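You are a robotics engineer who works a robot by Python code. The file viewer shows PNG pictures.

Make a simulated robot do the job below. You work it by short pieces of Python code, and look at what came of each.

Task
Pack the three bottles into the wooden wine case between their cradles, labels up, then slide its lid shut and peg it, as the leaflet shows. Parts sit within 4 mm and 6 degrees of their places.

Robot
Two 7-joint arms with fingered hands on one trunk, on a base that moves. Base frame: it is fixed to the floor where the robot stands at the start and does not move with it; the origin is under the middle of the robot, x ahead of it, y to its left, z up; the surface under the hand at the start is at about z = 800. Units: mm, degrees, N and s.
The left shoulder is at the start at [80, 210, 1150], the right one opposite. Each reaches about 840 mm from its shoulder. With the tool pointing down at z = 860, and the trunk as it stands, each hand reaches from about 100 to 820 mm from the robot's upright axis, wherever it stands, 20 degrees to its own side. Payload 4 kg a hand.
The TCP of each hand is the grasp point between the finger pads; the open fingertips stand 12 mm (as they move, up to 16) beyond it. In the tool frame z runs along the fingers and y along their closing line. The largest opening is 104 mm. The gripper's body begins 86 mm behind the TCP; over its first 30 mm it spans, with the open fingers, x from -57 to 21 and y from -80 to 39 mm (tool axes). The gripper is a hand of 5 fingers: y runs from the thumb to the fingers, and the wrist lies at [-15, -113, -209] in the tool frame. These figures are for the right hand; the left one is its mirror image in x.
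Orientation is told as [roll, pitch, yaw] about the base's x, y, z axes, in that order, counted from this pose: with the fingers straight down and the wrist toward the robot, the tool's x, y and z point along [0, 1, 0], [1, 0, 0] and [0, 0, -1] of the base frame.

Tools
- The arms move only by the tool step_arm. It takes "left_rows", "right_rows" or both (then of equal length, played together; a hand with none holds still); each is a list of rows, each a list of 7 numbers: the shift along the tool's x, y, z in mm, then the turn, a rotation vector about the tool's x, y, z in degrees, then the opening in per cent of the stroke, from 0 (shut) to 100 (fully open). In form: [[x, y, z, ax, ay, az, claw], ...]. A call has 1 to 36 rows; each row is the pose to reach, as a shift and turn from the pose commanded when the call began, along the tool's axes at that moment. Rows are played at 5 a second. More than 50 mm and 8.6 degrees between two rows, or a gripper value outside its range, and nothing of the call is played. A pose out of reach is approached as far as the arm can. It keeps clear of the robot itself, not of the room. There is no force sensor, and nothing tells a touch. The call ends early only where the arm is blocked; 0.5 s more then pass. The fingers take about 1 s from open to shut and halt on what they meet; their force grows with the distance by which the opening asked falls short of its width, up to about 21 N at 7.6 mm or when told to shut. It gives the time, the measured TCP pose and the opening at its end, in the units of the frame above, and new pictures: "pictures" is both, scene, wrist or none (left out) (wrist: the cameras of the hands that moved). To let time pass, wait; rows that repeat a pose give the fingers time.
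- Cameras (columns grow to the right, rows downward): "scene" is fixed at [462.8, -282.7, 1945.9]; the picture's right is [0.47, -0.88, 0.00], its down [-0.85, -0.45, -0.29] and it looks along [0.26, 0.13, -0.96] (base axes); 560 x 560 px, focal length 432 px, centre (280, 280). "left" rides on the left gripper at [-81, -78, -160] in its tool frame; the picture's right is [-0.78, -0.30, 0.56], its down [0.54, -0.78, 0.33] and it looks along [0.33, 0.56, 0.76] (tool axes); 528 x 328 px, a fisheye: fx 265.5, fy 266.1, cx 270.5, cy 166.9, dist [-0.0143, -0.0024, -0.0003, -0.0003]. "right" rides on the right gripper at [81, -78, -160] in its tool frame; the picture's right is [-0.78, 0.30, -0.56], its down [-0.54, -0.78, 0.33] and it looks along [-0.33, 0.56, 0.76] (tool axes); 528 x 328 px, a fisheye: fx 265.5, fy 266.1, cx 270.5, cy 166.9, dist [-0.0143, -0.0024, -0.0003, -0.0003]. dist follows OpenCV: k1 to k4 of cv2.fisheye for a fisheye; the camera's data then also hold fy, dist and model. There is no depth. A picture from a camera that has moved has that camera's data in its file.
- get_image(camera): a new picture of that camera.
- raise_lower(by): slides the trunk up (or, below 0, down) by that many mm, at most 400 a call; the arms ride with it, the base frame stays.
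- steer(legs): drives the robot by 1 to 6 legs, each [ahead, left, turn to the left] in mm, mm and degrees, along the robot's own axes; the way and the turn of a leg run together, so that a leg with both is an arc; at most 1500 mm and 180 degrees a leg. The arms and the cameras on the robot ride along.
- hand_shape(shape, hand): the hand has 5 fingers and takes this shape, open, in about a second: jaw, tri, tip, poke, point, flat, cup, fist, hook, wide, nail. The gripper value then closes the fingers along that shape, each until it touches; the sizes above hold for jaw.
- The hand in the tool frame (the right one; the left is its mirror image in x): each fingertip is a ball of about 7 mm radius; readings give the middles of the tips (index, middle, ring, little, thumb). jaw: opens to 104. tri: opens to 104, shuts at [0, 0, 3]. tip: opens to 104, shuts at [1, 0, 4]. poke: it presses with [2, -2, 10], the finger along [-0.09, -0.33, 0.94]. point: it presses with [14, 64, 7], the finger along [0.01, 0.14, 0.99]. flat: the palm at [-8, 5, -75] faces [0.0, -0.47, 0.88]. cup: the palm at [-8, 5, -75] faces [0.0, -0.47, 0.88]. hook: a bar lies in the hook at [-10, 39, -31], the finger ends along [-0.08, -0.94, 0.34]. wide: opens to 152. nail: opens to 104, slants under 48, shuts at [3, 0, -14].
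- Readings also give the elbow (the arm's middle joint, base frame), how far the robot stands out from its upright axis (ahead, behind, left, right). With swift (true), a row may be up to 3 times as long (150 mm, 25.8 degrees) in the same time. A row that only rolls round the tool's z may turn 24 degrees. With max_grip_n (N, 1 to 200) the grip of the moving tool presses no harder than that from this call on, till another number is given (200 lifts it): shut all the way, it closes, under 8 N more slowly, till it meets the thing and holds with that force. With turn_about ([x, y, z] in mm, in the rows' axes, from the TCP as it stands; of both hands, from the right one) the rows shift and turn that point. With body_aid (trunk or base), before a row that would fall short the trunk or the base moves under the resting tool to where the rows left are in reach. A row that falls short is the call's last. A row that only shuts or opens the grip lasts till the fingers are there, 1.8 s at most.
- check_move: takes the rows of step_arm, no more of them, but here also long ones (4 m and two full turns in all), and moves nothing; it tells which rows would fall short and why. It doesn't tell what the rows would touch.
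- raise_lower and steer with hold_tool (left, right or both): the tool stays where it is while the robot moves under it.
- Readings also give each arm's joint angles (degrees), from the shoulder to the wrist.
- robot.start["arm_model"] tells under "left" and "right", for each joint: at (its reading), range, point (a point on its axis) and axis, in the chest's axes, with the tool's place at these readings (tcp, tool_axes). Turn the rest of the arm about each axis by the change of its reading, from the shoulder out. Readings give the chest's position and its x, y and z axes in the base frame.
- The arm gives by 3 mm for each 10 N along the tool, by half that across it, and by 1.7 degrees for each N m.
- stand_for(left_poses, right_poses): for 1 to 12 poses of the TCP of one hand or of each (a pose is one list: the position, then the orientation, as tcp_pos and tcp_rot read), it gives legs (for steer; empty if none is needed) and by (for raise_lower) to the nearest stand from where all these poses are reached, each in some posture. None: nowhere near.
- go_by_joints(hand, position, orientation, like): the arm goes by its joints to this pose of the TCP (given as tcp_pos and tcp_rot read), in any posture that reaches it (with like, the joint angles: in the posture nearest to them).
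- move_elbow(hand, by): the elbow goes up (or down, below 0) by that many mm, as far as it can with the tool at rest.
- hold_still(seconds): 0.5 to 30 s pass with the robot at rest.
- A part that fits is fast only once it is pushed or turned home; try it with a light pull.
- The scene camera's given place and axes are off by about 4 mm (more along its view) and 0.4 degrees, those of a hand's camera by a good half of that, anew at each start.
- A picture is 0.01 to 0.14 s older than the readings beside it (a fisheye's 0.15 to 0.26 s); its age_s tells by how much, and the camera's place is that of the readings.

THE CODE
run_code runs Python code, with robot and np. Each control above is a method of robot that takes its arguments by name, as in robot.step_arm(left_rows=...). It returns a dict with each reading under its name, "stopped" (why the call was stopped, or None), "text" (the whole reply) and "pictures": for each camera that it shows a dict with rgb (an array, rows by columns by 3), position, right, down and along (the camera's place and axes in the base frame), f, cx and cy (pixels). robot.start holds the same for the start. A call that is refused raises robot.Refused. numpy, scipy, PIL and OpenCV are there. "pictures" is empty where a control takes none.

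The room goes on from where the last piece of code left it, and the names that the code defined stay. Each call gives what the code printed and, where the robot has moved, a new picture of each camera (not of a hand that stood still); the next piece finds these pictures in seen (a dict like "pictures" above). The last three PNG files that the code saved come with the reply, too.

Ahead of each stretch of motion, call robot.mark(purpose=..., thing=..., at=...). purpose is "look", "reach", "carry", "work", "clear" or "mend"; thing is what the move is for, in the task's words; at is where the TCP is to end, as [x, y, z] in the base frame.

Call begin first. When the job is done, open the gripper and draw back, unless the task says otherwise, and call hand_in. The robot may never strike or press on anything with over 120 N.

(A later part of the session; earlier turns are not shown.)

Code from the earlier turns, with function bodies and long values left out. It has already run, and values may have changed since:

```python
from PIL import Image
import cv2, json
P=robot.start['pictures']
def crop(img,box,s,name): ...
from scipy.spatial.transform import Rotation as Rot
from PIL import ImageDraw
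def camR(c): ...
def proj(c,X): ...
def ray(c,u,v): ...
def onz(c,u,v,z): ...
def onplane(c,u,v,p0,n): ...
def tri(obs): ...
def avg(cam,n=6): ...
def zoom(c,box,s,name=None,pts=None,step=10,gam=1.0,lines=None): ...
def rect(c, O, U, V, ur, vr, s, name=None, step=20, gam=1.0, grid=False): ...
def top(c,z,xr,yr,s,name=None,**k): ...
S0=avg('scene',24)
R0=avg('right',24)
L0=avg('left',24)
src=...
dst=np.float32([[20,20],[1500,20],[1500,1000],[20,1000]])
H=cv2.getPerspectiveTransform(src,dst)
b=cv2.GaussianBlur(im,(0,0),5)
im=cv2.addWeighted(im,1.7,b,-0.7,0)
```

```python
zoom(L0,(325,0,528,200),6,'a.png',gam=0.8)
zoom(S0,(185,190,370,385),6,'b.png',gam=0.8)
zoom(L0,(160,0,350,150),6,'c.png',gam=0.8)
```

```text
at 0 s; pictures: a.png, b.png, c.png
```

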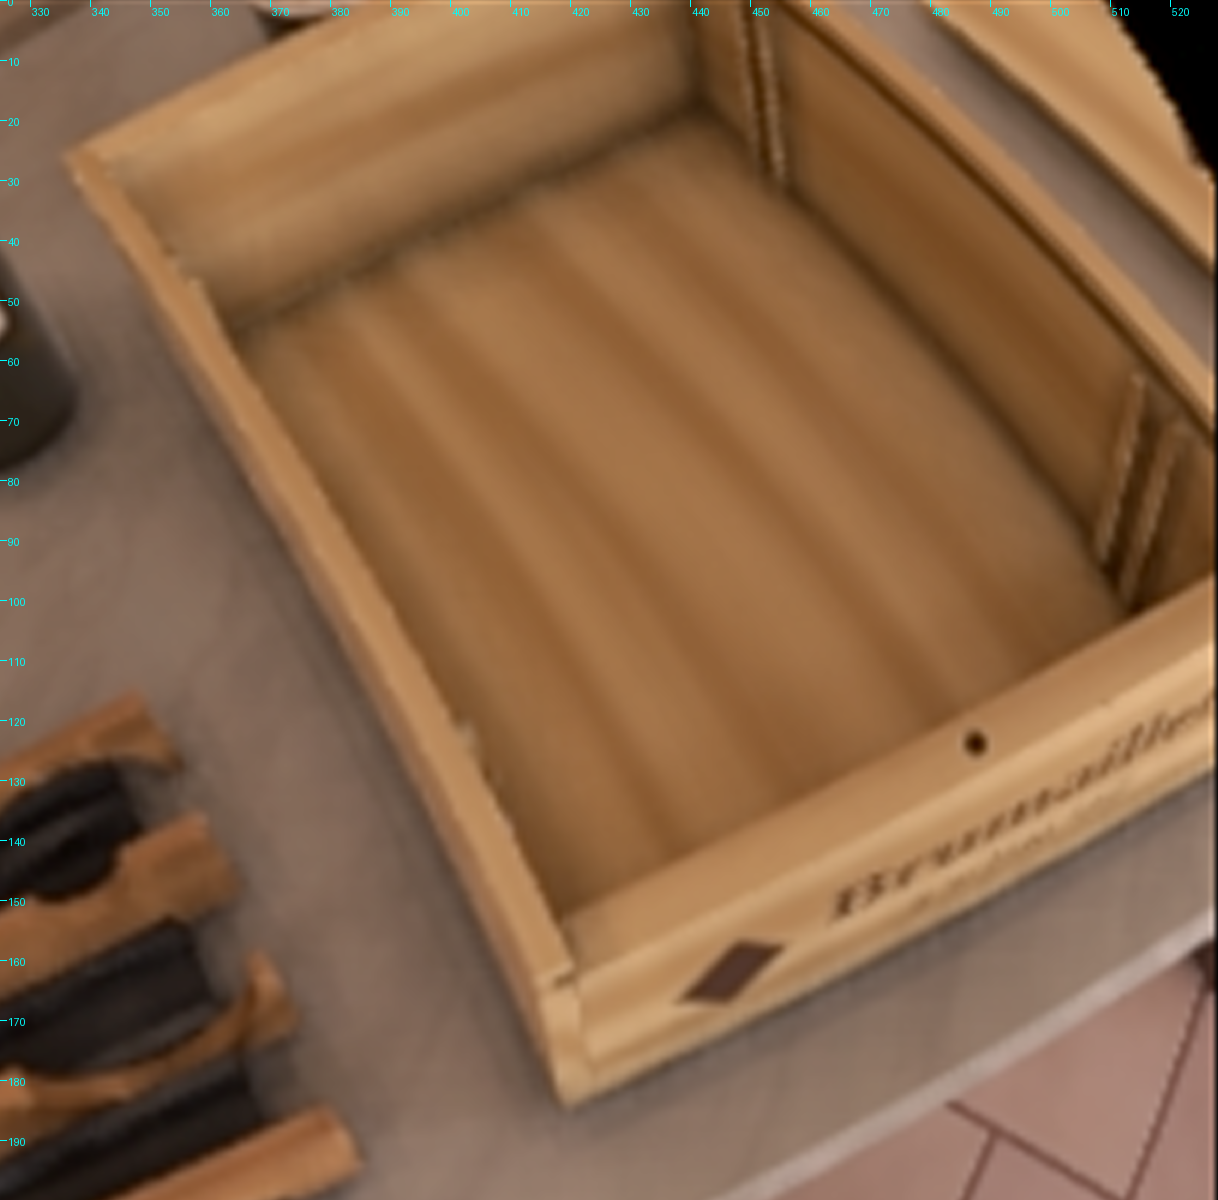

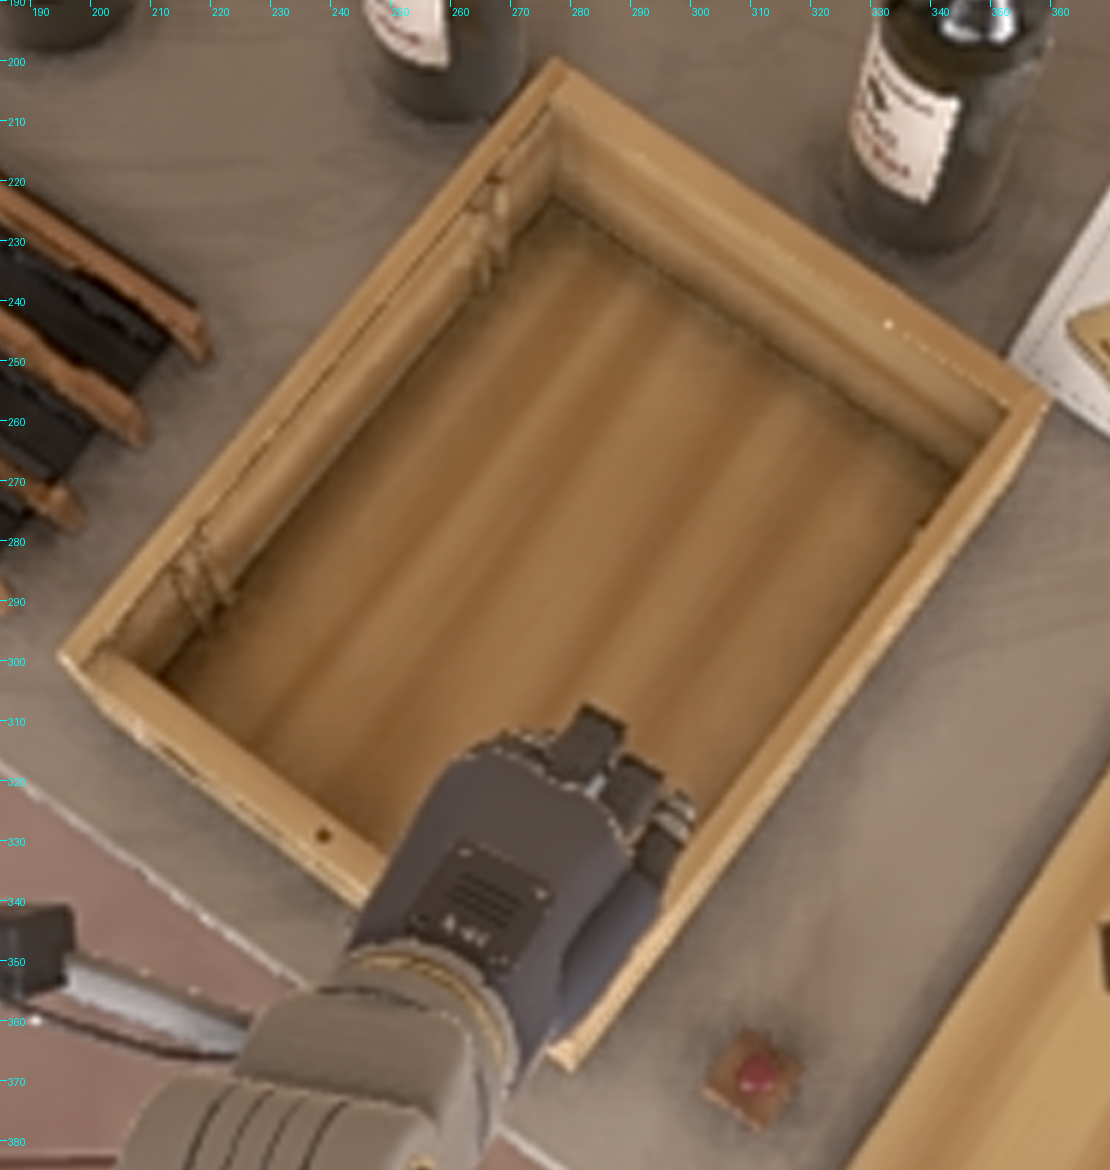

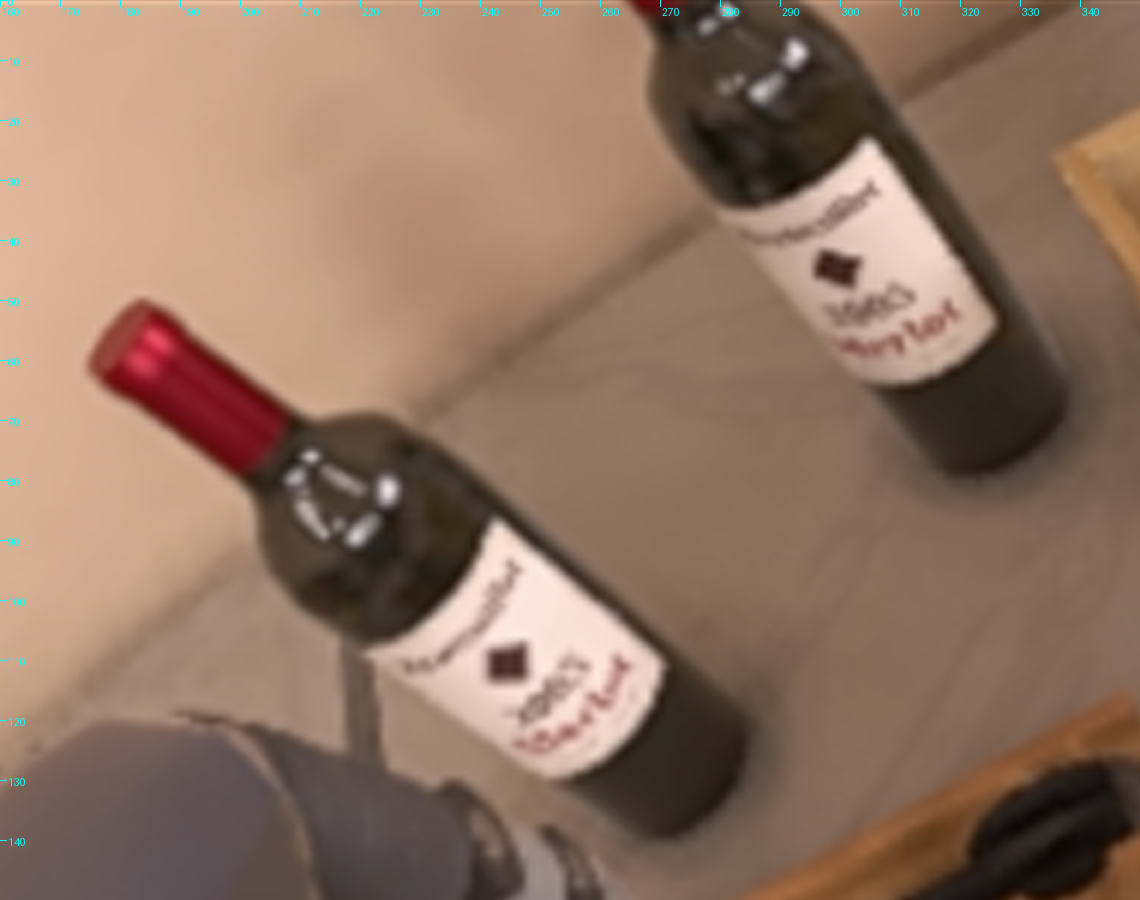

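```python
S0['cx']=S0['cy']=279.5
pts={'hole':[(R0,136.6,193.6),(L0,487.5,123.8),(S0,238.8,329.2)],
'BL':[(R0,208,28.4),(L0,335.5,25.8),(S0,277.7,199.5)],
'BR':[(R0,300.2,113),(S0,360.5,256.7)],
'FL':[(R0,67.4,130),(L0,415,164.2),(S0,194.5,299.5)],
'FR':[(R0,212,258),(S0,280.3,368.7)],
'FLb':[(R0,75,160),(L0,419.3,184.5)],
'peg':[(R0,55+914/5,20+1200/5),(S0,185+757/6,190+1075/6)],
'c4 top R':[(R0,924/8,535/8),(L0,230+708/6,90+155/6)],
'c4 top L':[(R0,412/8,68/8),(L0,230+102/6,90+487/6)],
'c1 top R':[(R0,445/8,928/8),(L0,230+900/6,90+572/6)],
'c1 bot R':[(R0,447/8,1050/8),(L0,230+930/6,90+630/6)],
'c2 top R':[(R0,605/8,772/8),(L0,230+836/6,90+418/6)],
'c3 top R':[(R0,770/8,645/8),(L0,230+772/6,90+280/6)],
'dia1':[(L0,160+507/6,664/6),(S0,100+322/4-.4,100+305/4-.4)],
'dia2':[(L0,160+837/6,268/6),(S0,100+586/4-.4,100+343/4-.4)],
'dia3':[(R0,55+1080/5,20+158/5),(S0,185+877/6,190+92/6)],
'cap1':[(L0,160+122/6,335/6),(S0,100+288/4-.4,100+106/4-.4)],
'cap3':[(R0,828/2.5-.3,10/2.5-.3),(S0,100+1016/4-.4,100+265/4-.4)],
}
for k,o in pts.items():
    X,res=tri(o); print(k,X,res)
    if len(o)==3: print('    LR only',tri(o[:2]))
```

```text
hole [ 583.25 -105.21  899.31] [array([ 1.6, -0.3]), array([0.5, 1. ]), array([-0.5, -0.3])]
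    LR only (array([ 582.07, -103.59,  903.54]), [array([ 0.5, -1. ]), array([0.6, 0.8])])
BL [931.38 -28.14 914.15] [array([0.8, 0.2]), array([0.5, 0.3]), array([-0.7, -0.5])]
    LR only (array([928.68, -27.03, 916.62]), [array([ 0.3, -0.3]), array([0.3, 0.3])])
BR [ 889.59 -288.5   912.25] [array([0.5, 1.3]), array([-0.6, -1. ])]
FL [595.21  26.07 912.98] [array([1.3, 0.2]), array([0.7, 0.4]), array([-0.8, -0.5])]
    LR only (array([594.46,  26.93, 915.59]), [array([ 0.3, -0.6]), array([0.4, 0.5])])
FR [ 550.92 -239.28  899.01] [array([-0.4,  3.1]), array([ 0.3, -1.9])]
FLb [595.91  25.65 805.89] [array([ 0.6, -1.1]), array([0.6, 1. ])]
peg [ 587.33 -307.88  828.51] [array([ 0. , -0.3]), array([-0. ,  0.2])]
c4 top R [765.7   67.89 854.18] [array([ 0.5, -0.7]), array([0.5, 0.7])]
c4 top L [792.3  304.21 858.53] [array([ 0.6, -0.9]), array([0.7, 0.9])]
c1 top R [618.51  85.58 857.39] [array([-0.,  0.]), array([-0., -0.])]
c1 bot R [613.12  87.67 812.13] [array([ 0.3, -0.6]), array([0.4, 0.5])]
c2 top R [664.7   78.94 862.42] [array([-0. ,  0.1]), array([-0. , -0.1])]
c3 top R [714.62  73.18 858.24] [array([ 0.1, -0.1]), array([0.1, 0.1])]
dia1 [862.33 224.79 935.61] [array([ 0.5, -0.1]), array([-0.3, -0.2])]
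dia2 [919.31  58.31 937.13] [array([ 1.2, -0.1]), array([-0.5, -0.8])]
dia3 [ 973.12 -163.91  931.27] [array([0.2, 0.3]), array([-0.2, -0.2])]
cap1 [ 897.49  227.3  1100.24] [array([ 0.7, -0.3]), array([-0.6, -0.3])]
cap3 [1001.92 -184.69 1094.67] [array([0.3, 0.4]), array([-0.3, -0.3])]
at 0 s; pictures: none, as the robot has not moved
```

```python
a=np.radians(-6.4); ux=np.array([np.cos(a),np.sin(a),0]); uy=np.array([-np.sin(a),np.cos(a),0]); uz=np.array([0,0,1.])
ends=[[618.5,85.6],[666.5,79],[715.5,73.2],[765.7,67.9]]
ims=[]
for i,e in enumerate(ends):
    O=np.array(e+[0])
    ims.append(np.hstack([np.array(rect(c,O,uy,uz,(260,-20),(880,790),2.7,gam=0.7,step=20,grid=True)) for c in (L0,R0)]))
Image.fromarray(np.vstack(ims)).save('a.png')
a=np.radians(-9.1); cx=np.array([np.cos(a),np.sin(a),0]); cy=np.array([-np.sin(a),np.cos(a),0])
FL=np.array([595.2,26.1,0])
im1=rect(R0,FL-cy*12,cx,uz,(-20,360),(930,790),4,gam=0.8,step=10)
im2=rect(L0,FL-cy*253,cx,uz,(-20,360),(930,790),4,gam=0.8,step=10)
Image.fromarray(np.vstack([im1,im2])).save('b.png')
im1=rect(R0,FL+uz*913,-cy,cx,(-20,290),(360,-20),2.5,gam=0.8,step=20)
im2=rect(S0,FL+uz*913,-cy,cx,(-20,290),(360,-20),2.5,gam=0.8,step=20)
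Image.fromarray(np.hstack([im1,im2])).save('c.png')
```

```text
at 0 s; pictures: a.png, b.png, c.png
```

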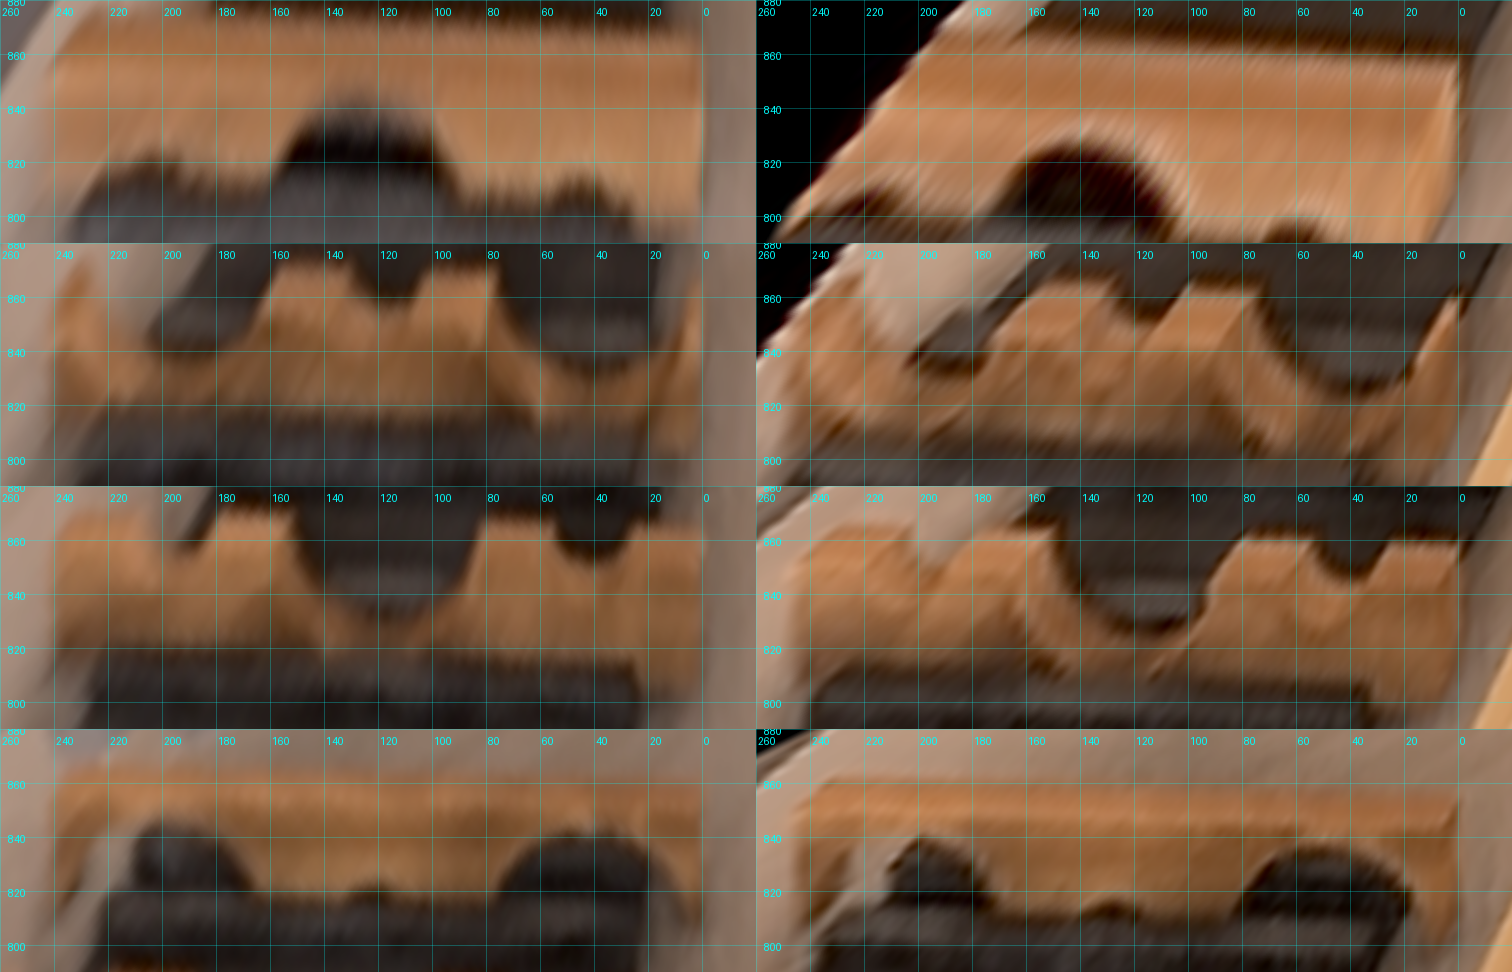

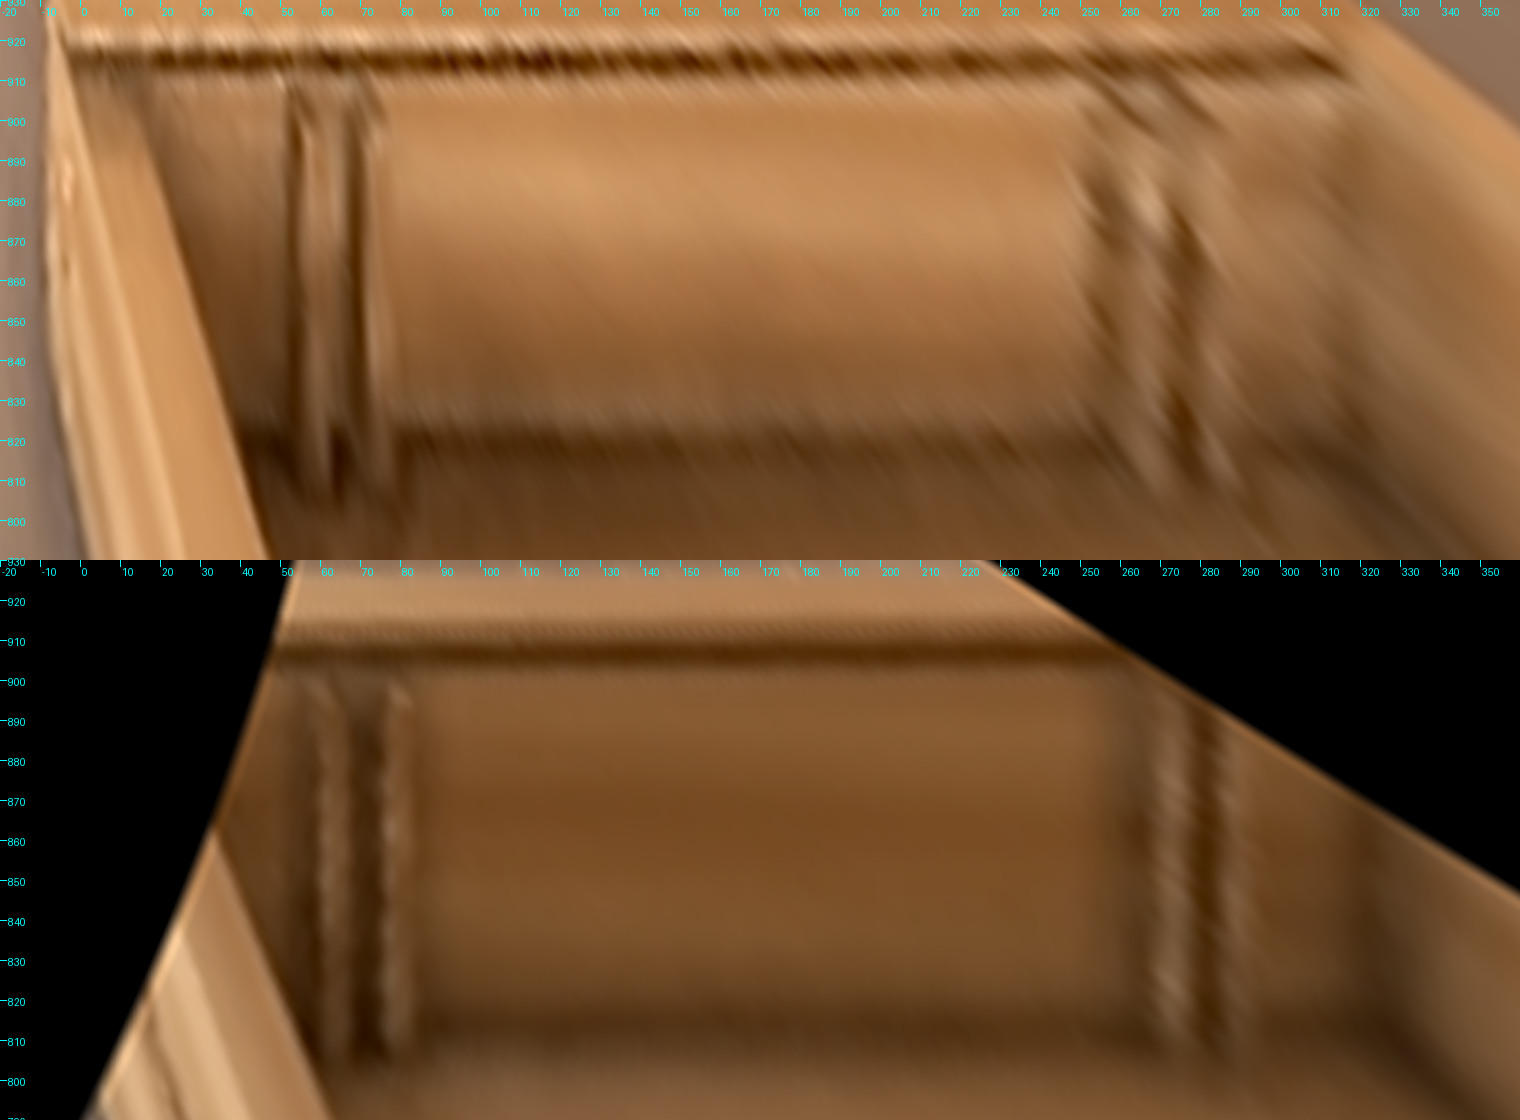

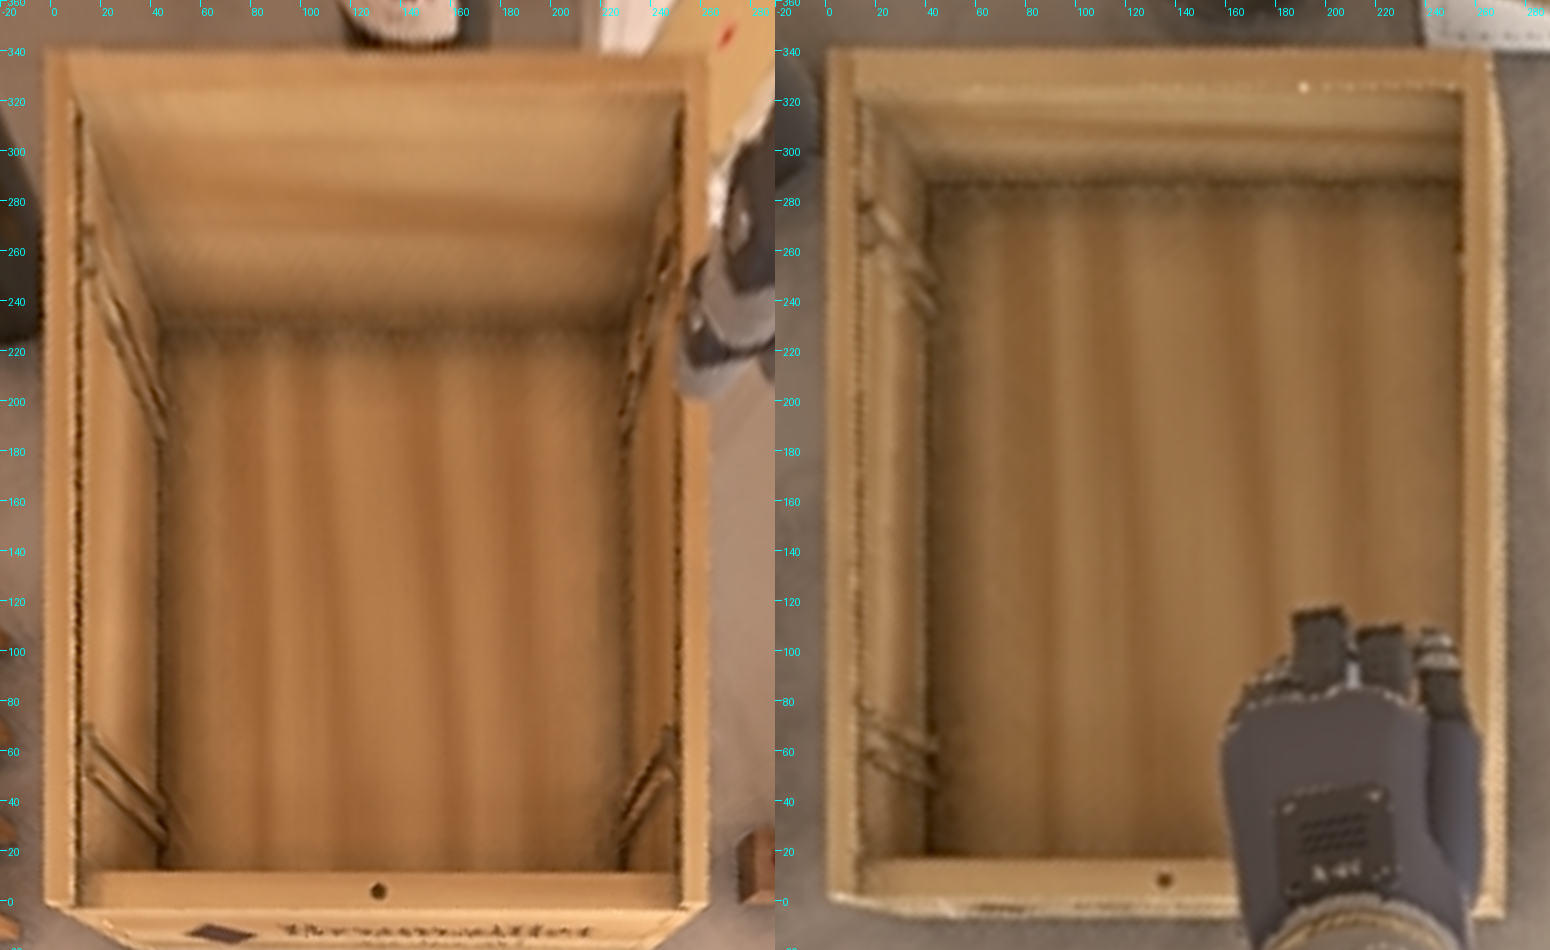

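```python
zoom(S0,(155,112,285,218),9,'a.png',gam=0.7)
zoom(S0,(305,150,385,240),9,'b.png',gam=0.7)
def sideview(c,B,s=3):
    d=np.array([B[0]-c['position'][0],B[1]-c['position'][1],0]); d/=np.linalg.norm(d)
    return np.array(rect(c,[B[0],B[1],0],[d[1],-d[0],0],uz,(-60,60),(1120,760),s,gam=0.7,step=20,grid=True))
Image.fromarray(np.hstack([sideview(L0,[897.5,227.3]),sideview(L0,[952,62]),sideview(R0,[952,62]),sideview(R0,[1002,-184.7])])).save('c.png')
```

```text
at 0 s; pictures: a.png, b.png, c.png
```

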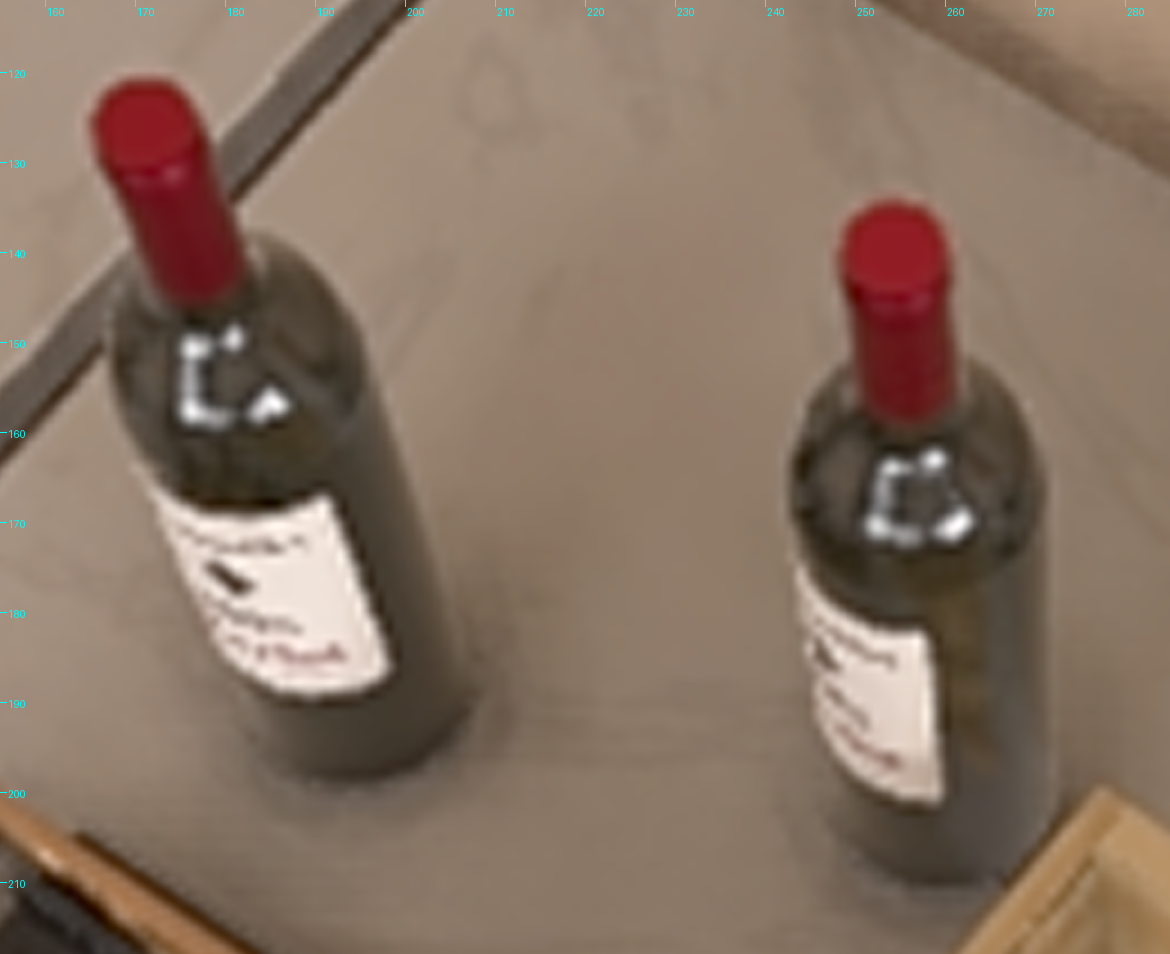

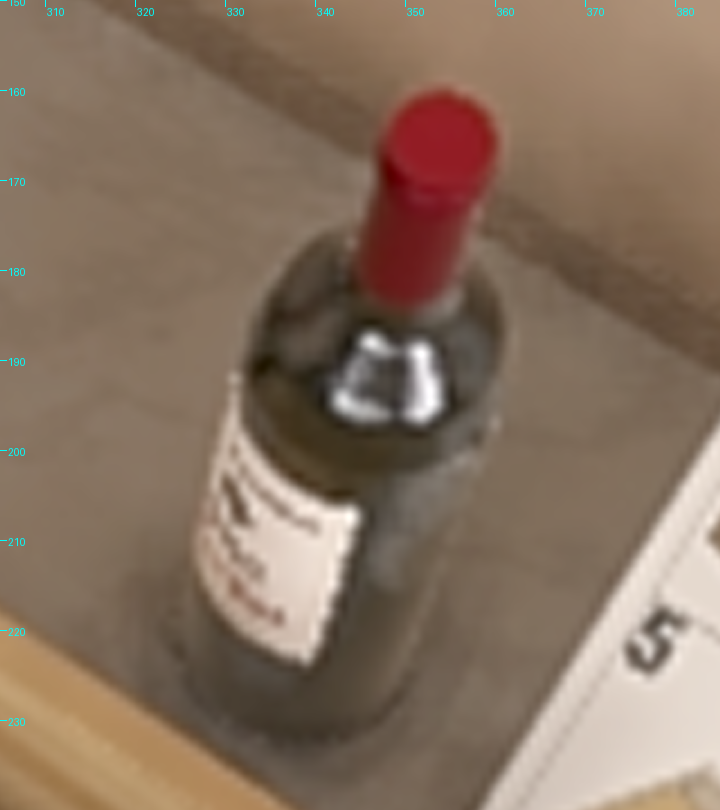

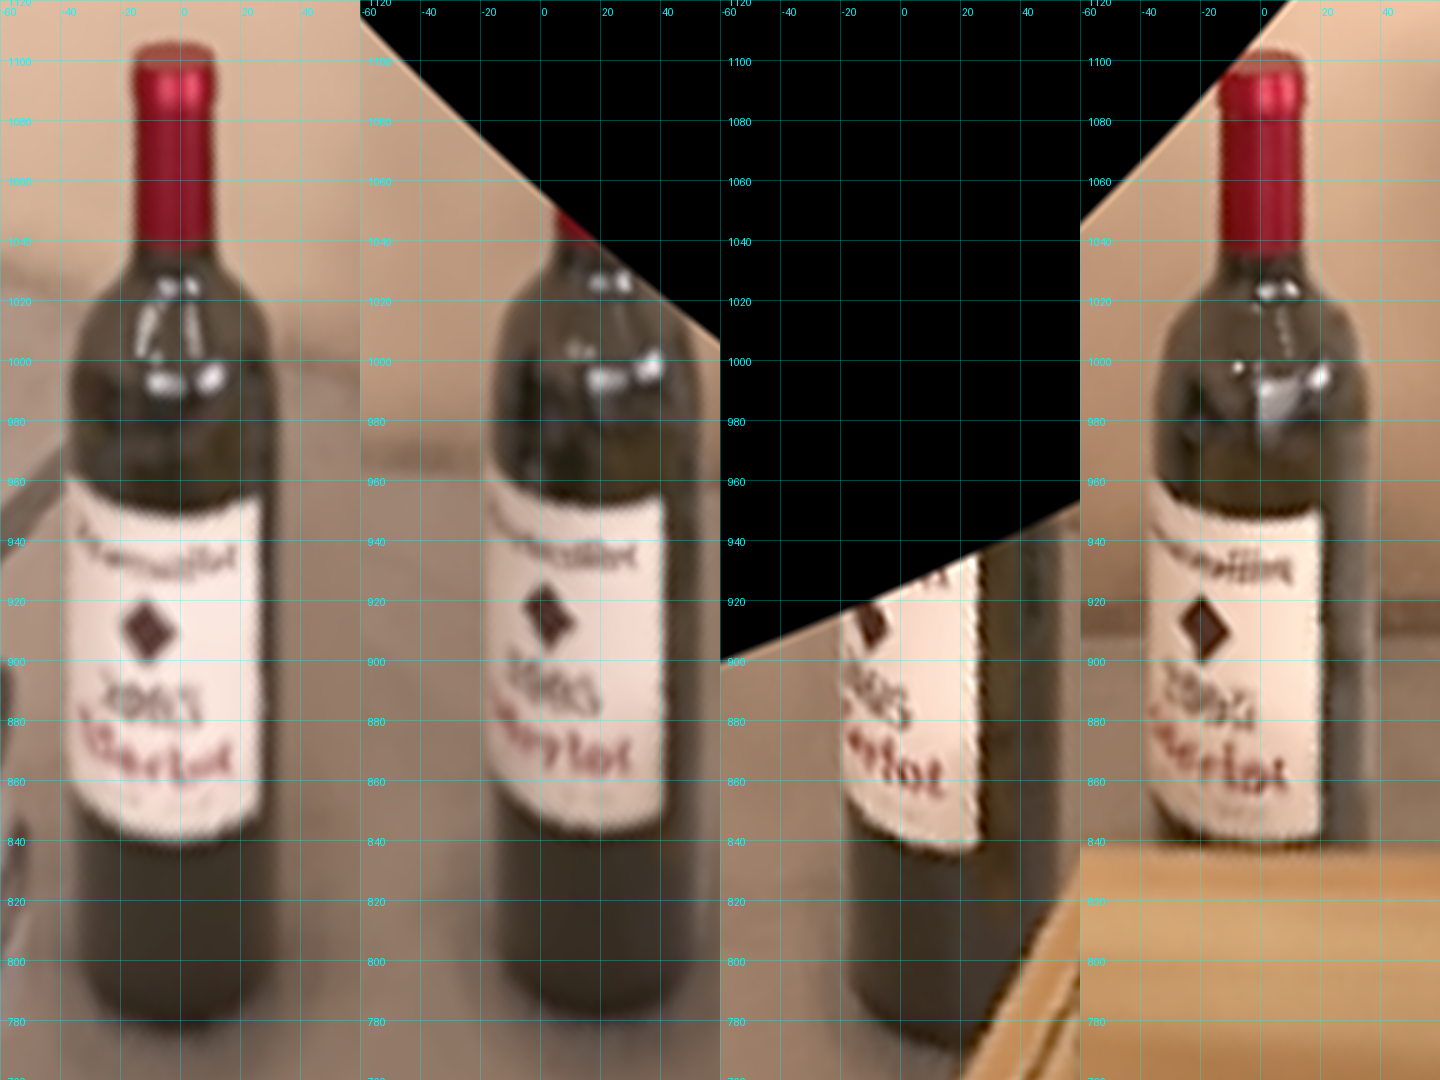

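```python
RB=np.array([[0,1,0],[1,0,0],[0,0,-1.]]).T
def rpy2R(r): return Rot.from_euler('xyz',r,degrees=True).as_matrix()@RB
def R2rpy(R): return Rot.from_matrix(R@RB.T).as_euler('xyz',degrees=True)
def rv(v,deg): v=np.array(v,float); return Rot.from_rotvec(v/np.linalg.norm(v)*np.radians(deg)).as_matrix()
AM=robot.start['arm_model']
def fk(h,q,chest=None,full=False):
    m=AM[h]; R=np.eye(3); t=np.zeros(3); P=[];A=[]
    for i in range(7):
        p=np.array(m['point'][i]); a=np.array(m['axis'][i]); a=a/np.linalg.norm(a)
        P.append(R@p+t); A.append(R@a)
        Ri=Rot.from_rotvec(a*np.radians(q[i]-m['at'][i])).as_matrix()
        t=t+R@(p-Ri@p); R=R@Ri
    p=R@np.array(m['tcp'])+t; Rt=R@np.array(m['tool_axes']).T; P=np.array(P);A=np.array(A)
    if chest is not None:
        cp,cR=chest; p=cR@p+cp; Rt=cR@Rt; P=P@cR.T+cp; A=A@cR.T
    return (p,Rt,P,A) if full else (p,Rt)
def ik(h,p,R,chest,q0,it=60,wq=0.0):
    rng=np.array(AM[h]['range']); q=np.array(q0,float); mid=rng.mean(1); half=(rng[:,1]-rng[:,0])/2
    for k in range(it):
        pp,RR,P,A=fk(h,q,chest,True)
        e=np.r_[p-pp,200*Rot.from_matrix(R@RR.T).as_rotvec()]
        J=np.vstack([np.cross(A,pp-P).T,200*A.T])
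        x=(q-mid)/half
        W=1/(1+30*np.maximum(np.abs(x)-.7,0)**2*10)
        JW=J*W
        Ji=(JW.T)@np.linalg.inv(J@JW.T+100*np.eye(6))
        n=np.linalg.norm(e)
        dq=Ji@(e*min(1,80/max(n,1e-9)))
        if k<it-8: dq+= (np.eye(7)-Ji@J)@(-0.15*x**5)
        q=np.clip(q+np.degrees(dq),rng[:,0],rng[:,1])
    pp,RR=fk(h,q,chest)
    return q,np.linalg.norm(p-pp),np.degrees(np.linalg.norm(Rot.from_matrix(R@RR.T).as_rotvec()))
def chest_at(x,y,hd,z=1149): return np.array([x,y,z],float),rv([0,0,1],hd)
st=robot.start
for h in ('left','right'):
    print(fk(h,st[h+'_joint angles'],(np.array(st['chest position']),np.array(st['chest axes']).T),True)[:3])
for u,v in [(138,413),(195,425),(225,470),(222,500),(105,437),(80,490)]:
    print(onz(S0,u,v,0),onz(S0,u,v,250))
# bottles
for nm,(u,v) in {'b1':(155+146/9,112+126/9),'b2':(155+895/9,112+246/9),'b3':(305+443/9,150+140/9)}.items():
    print(nm,onz(S0,u,v,1098))
zoom(S0,(0,220,320,560),3.5,'a.png',gam=0.6,step=20)
```

```text
(array([ 547.6 ,  155.74, 1108.01]), array([[-0.,  1.,  0.],
       [ 1.,  0., -0.],
       [-0.,  0., -1.]]), array([[  79.92,  210.46, 1218.88],
       [  79.9 ,  210.4 , 1148.88],
       [ 156.47,  169.06, 1126.09],
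       [ 326.78,   66.19, 1055.76],
       [ 349.19,  105.83, 1142.61],
       [ 433.22,  170.67, 1316.84],
       [ 475.55,  170.74, 1261.09]]))
(array([ 558.28, -197.4 , 1096.31]), array([[-0.,  1.,  0.],
       [ 1.,  0.,  0.],
       [ 0.,  0., -1.]]), array([[  79.93, -209.54, 1218.93],
       [  79.9 , -209.6 , 1148.93],
       [ 160.32, -240.25, 1122.62],
       [ 339.87, -318.53, 1044.13],
       [ 361.2 , -279.98, 1131.8 ],
       [ 444.56, -212.66, 1305.41],
       [ 486.75, -212.58, 1249.56]]))
[167.1  249.56   0.  ] [205.09 181.17 250.  ]
[239.5    7.39   0.  ] [268.19 -29.88 250.  ]
[ 145.61 -194.23    0.  ] [ 186.36 -205.6   250.  ]
[  42.12 -239.64    0.  ] [  96.17 -245.17  250.  ]
[ 20.21 319.77   0.  ] [ 77.07 242.37 250.  ]
[-197.39  293.93    0.  ] [-112.57  219.85  250.  ]
b1 [ 898.35  228.   1098.  ]
b2 [ 956.4    42.04 1098.  ]
b3 [1000.79 -186.94 1098.  ]
at 0 s; pictures: a.png
```

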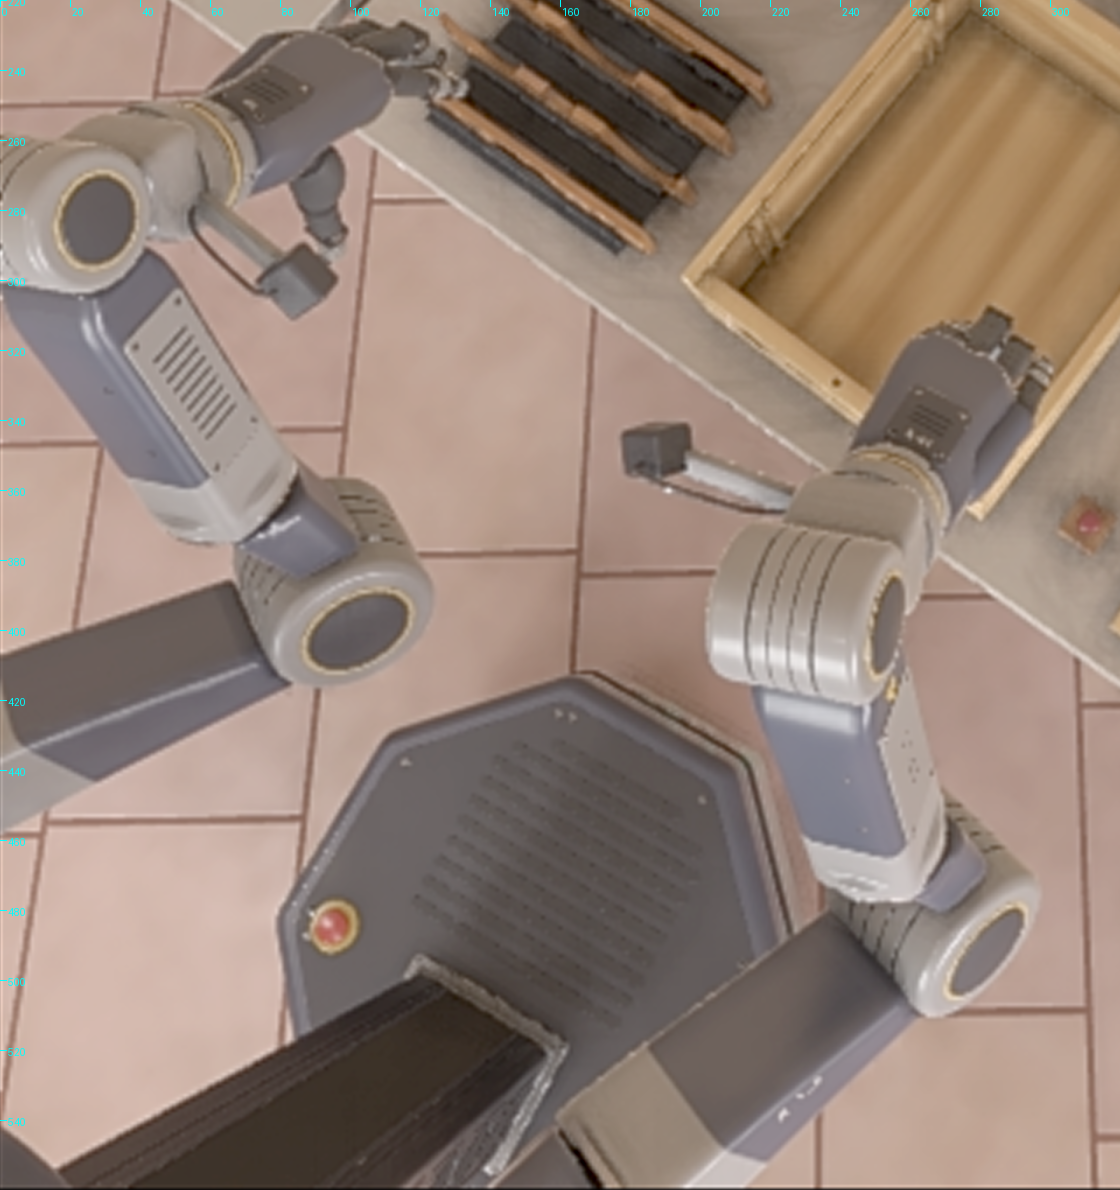

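```python
import time, itertools
CASE=dict(o=np.array([574.,-105.3,0]),yaw=-9.1)
def Rz(a): return rv([0,0,1],a)
def C(X,Y,z): return CASE['o']+Rz(CASE['yaw'])@np.array([X,Y,0.])+[0,0,z]
def bottle_in_tool(h,phi,th):
    # columns: label normal, (axis x label), axis(neck) in tool frame
    s=1 if h=='right' else -1
    t=np.radians(th); f=np.radians(phi)
    a=np.array([s*np.cos(t),0,-np.sin(t)]); n=np.array([s*np.sin(t),0,np.cos(t)])
    l=-n*np.cos(f)+np.array([0,-1,0])*np.sin(f)
    return np.c_[l,np.cross(a,l),a]
def Rbot(l,a): l=np.array(l,float);a=np.array(a,float); return np.c_[l,np.cross(a,l),a]
def az(a): return np.array([np.cos(np.radians(a)),np.sin(np.radians(a)),0])
cX=az(-9.1)
def keyposes(th1=12,th2=12,th3=32,phi=45):
    K={}
    K['cr_pick_near']=('left',np.array([632,205,845.]),rpy2R([0,0,-6.4]))
    K['cr_pick_far']=('left',np.array([780,186,845.]),rpy2R([0,0,-6.4]))
    K['cr_front']=('left',C(66,0,850),rpy2R([0,0,-9]))
    K['cr_back']=('left',C(276,50,850),rpy2R([0,0,-9]))
    K['cr_back_up']=('left',C(276,0,990),rpy2R([0,0,-9]))
    B=bottle_in_tool('left',phi,th1)
    K['b1_pick']=('left',np.array([898,228,920.]),Rbot(az(184),uz)@B.T)
    K['b1_put']=('left',C(142,-78,858),Rbot(uz,cX)@B.T)
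    K['b1_over']=('left',C(142,-70,990),Rbot(uz,cX)@B.T)
    B=bottle_in_tool('right',phi,th2)
    K['b2_pick']=('right',np.array([956,42,920.]),Rbot(az(155),uz)@B.T)
    K['b2_put']=('right',C(142,78,858),Rbot(uz,cX)@B.T)
    K['b2_over']=('right',C(142,70,990),Rbot(uz,cX)@B.T)
    B=bottle_in_tool('right',0,th3)
    K['b3_pick']=('right',np.array([1001,-187,925.]),Rbot(az(144),uz)@B.T)
    K['b3_put']=('right',C(200,0,858),Rbot(uz,-cX)@B.T)
    return K
K=keyposes()
for k,(h,p,R) in K.items():
    w=p+R@np.array([-15 if h=='right' else 15,-113,-209]); print(k,p,R2rpy(R),'wrist',w)
def seeds(h):
    s=1 if h=='right' else -1
    return [np.array(AM[h]['at']),np.array([s*20,60,-s*40,70,s*30,-60,s*60.]),np.array([s*20,60,-s*40,70,s*30,-60,-s*60.])]
for stand in [(230,-40,0,1149),(260,-40,0,1280),(280,0,0,1250)]:
    print(stand)
    for k,(h,p,R) in K.items():
        best=min([ik(h,p,R,chest_at(*stand),q0,40) for q0 in seeds(h)],key=lambda r:round(r[1]+r[2]))
        print('  ',k,np.round(best[0]),round(best[1]),round(best[2]),np.round(fk(h,best[0],chest_at(*stand),True)[2][3]))
```

```text
cr_pick_near [632. 205. 845.] [ 0.   0.  -6.4] wrist [ 521.38  232.5  1054.  ]
cr_pick_far [780. 186. 845.] [ 0.   0.  -6.4] wrist [ 669.38  213.5  1054.  ]
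cr_front [ 639.17 -115.74  850.  ] [ 0.  0. -9.] wrist [ 529.91  -83.25 1059.  ]
cr_back [854.43 -99.58 850.  ] [ 0.  0. -9.] wrist [ 745.17  -67.09 1059.  ]
cr_back_up [ 846.53 -148.95  990.  ] [ 0.  0. -9.] wrist [ 737.26 -116.46 1199.  ]
b1_pick [898. 228. 920.] [-78.   0.  49.] wrist [667.22 278.88 948.78]
b1_put [ 701.88 -204.78  858.  ] [12.  45.  80.9] wrist [ 740.87 -143.31 1084.66]
b1_over [ 703.14 -196.88  990.  ] [12.  45.  80.9] wrist [ 742.13 -135.41 1216.66]
b2_pick [956.  42. 920.] [ 78.   0. -70.] wrist [722.32  77.2  948.78]
b2_put [726.55 -50.74 858.  ] [-12.   45.  -99.1] wrist [ 744.39 -121.31 1084.66]
b2_over [725.28 -58.64 990.  ] [-12.   45.  -99.1] wrist [ 743.13 -129.21 1216.66]
b3_pick [1001. -187.  925.] [  58.    0. -126.] wrist [ 917.6    13.27 1023.03]
b3_put [ 771.48 -136.93  858.  ] [-32.    0.   80.9] wrist [ 656.81 -233.   1043.19]
(230, -40, 0, 1149)
   cr_pick_near [-53.  65. 104. 125. -25. -87. -80.] 0 0 [ 456.  -60. 1027.]
   cr_pick_far [-32.  39.  55.  95. -13. -86. -35.] 0 0 [453.  62. 910.]
   cr_front [-78.  29.  37. 101. -34. -89.  20.] 0 0 [323.  40. 879.]
   cr_back [-40.  53.  23.  58. -26. -71.  10.] 0 0 [477.  19. 953.]
   cr_back_up [-46.  72.  27.  53. -37. -83.  10.] 0 0 [ 496.  -35. 1039.]
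   b1_pick [-29.  39.  74.  82.  36. -49.   6.] 0 0 [459.  64. 913.]
   b1_put [-58.  88. 103.  45. -90. -88.  86.] 0 0 [ 450.  -93. 1143.]
   b1_over [ -57.  106.  110.   46. -107.  -97.   88.] 0 0 [ 448.  -79. 1238.]
   b2_pick [-42.  53.  12.  32. -91. -53. 172.] 0 0 [475. -94. 955.]
   b2_put [ 20.  83. -94.  72.  96. -82. 142.] 0 0 [ 579. -371. 1114.]
   b2_over [ 21. 104. -95.  73. 117. -88. 142.] 0 0 [ 569. -374. 1226.]
   b3_pick [ -25.   78. -121.    2.   60.  -83. -172.] 51 18 [ 581. -138. 1096.]
   b3_put [ 32.  32. -47.  97.  43. -74. -67.] 0 0 [ 423. -340.  887.]
(260, -40, 0, 1280)
   cr_pick_near [-71.  44. 129. 113.   3. -72. -77.] 0 0 [ 394.  -39. 1073.]
   cr_pick_far [-37.  18.  56.  88.   2. -65. -29.] 0 0 [395. 107. 992.]
   cr_front [-68.  10.  18.  92. -27. -73.  43.] 0 0 [343. 140. 981.]
   cr_back [-43.  41.  27.  52. -27. -54.  16.] 0 0 [ 464.   40. 1042.]
   cr_back_up [-48.  53.  26.  60. -31. -73.  16.] 0 0 [ 482.   -5. 1085.]
   b1_pick [-29.  25.  74.  66.  67. -40. -19.] 0 0 [ 436.   94. 1007.]
   b1_put [-60.  66.  87.  41. -63. -83.  88.] 0 0 [ 457.  -77. 1159.]
   b1_over [-64.  89. 104.  55. -90. -88.  81.] 0 0 [ 450. -108. 1282.]
   b2_pick [-41.  57.  98.   2. -17.  57.  26.] 12 1 [ 515.  -70. 1119.]
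   b2_put [ 19.  49. -73.  69.  58. -88. 135.] 0 0 [ 540. -341. 1079.]
   b2_over [ 24.  84. -96.  81.  97. -80. 147.] 0 0 [ 600. -391. 1253.]
   b3_pick [-22.  71.  24.   2. -89. -79. 172.] 73 13 [ 592. -139. 1166.]
   b3_put [ 38.  12. -48.  89.  39. -59. -87.] 0 0 [ 368. -292.  985.]
(280, 0, 0, 1250)
   cr_pick_near [-80.  52. 133. 122.  -0. -70. -76.] 0 0 [ 384.  -34. 1078.]
   cr_pick_far [-46.  15.  56.  97.  -1. -70. -19.] 0 0 [391. 151. 958.]
   cr_front [-70.  15.  13.  91. -30. -81.  46.] 0 0 [374. 152. 956.]
   cr_back [-48.  43.  26.  55. -30. -59.  21.] 0 0 [ 477.   63. 1018.]
   cr_back_up [-54.  57.  27.  58. -36. -76.  19.] 0 0 [ 494.    9. 1074.]
   b1_pick [-45.  17.  74.  79.  65. -30.  -3.] 0 0 [400. 140. 961.]
   b1_put [-64.  71.  89.  41. -67. -84.  93.] 0 0 [ 462.  -53. 1152.]
   b1_over [-67.  93. 106.  53. -94. -89.  88.] 0 0 [ 454.  -73. 1274.]
   b2_pick [-41.  37.   6.  41. -90. -53. 172.] 4 8 [ 481. -100.  999.]
   b2_put [ 31.  54. -84.  81.  66. -89. 138.] 0 0 [ 553. -353. 1074.]
   b2_over [  30.  101. -109.   90.  114.  -70.  143.] 0 0 [ 599. -374. 1315.]
   b3_pick [-21.  70.  26.   2. -90. -83. 172.] 30 9 [ 612. -104. 1132.]
   b3_put [ 45.   9. -45.  98.  40. -70. -92.] 0 0 [ 370. -243.  952.]
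at 0 s; pictures: none, as the robot has not moved
```

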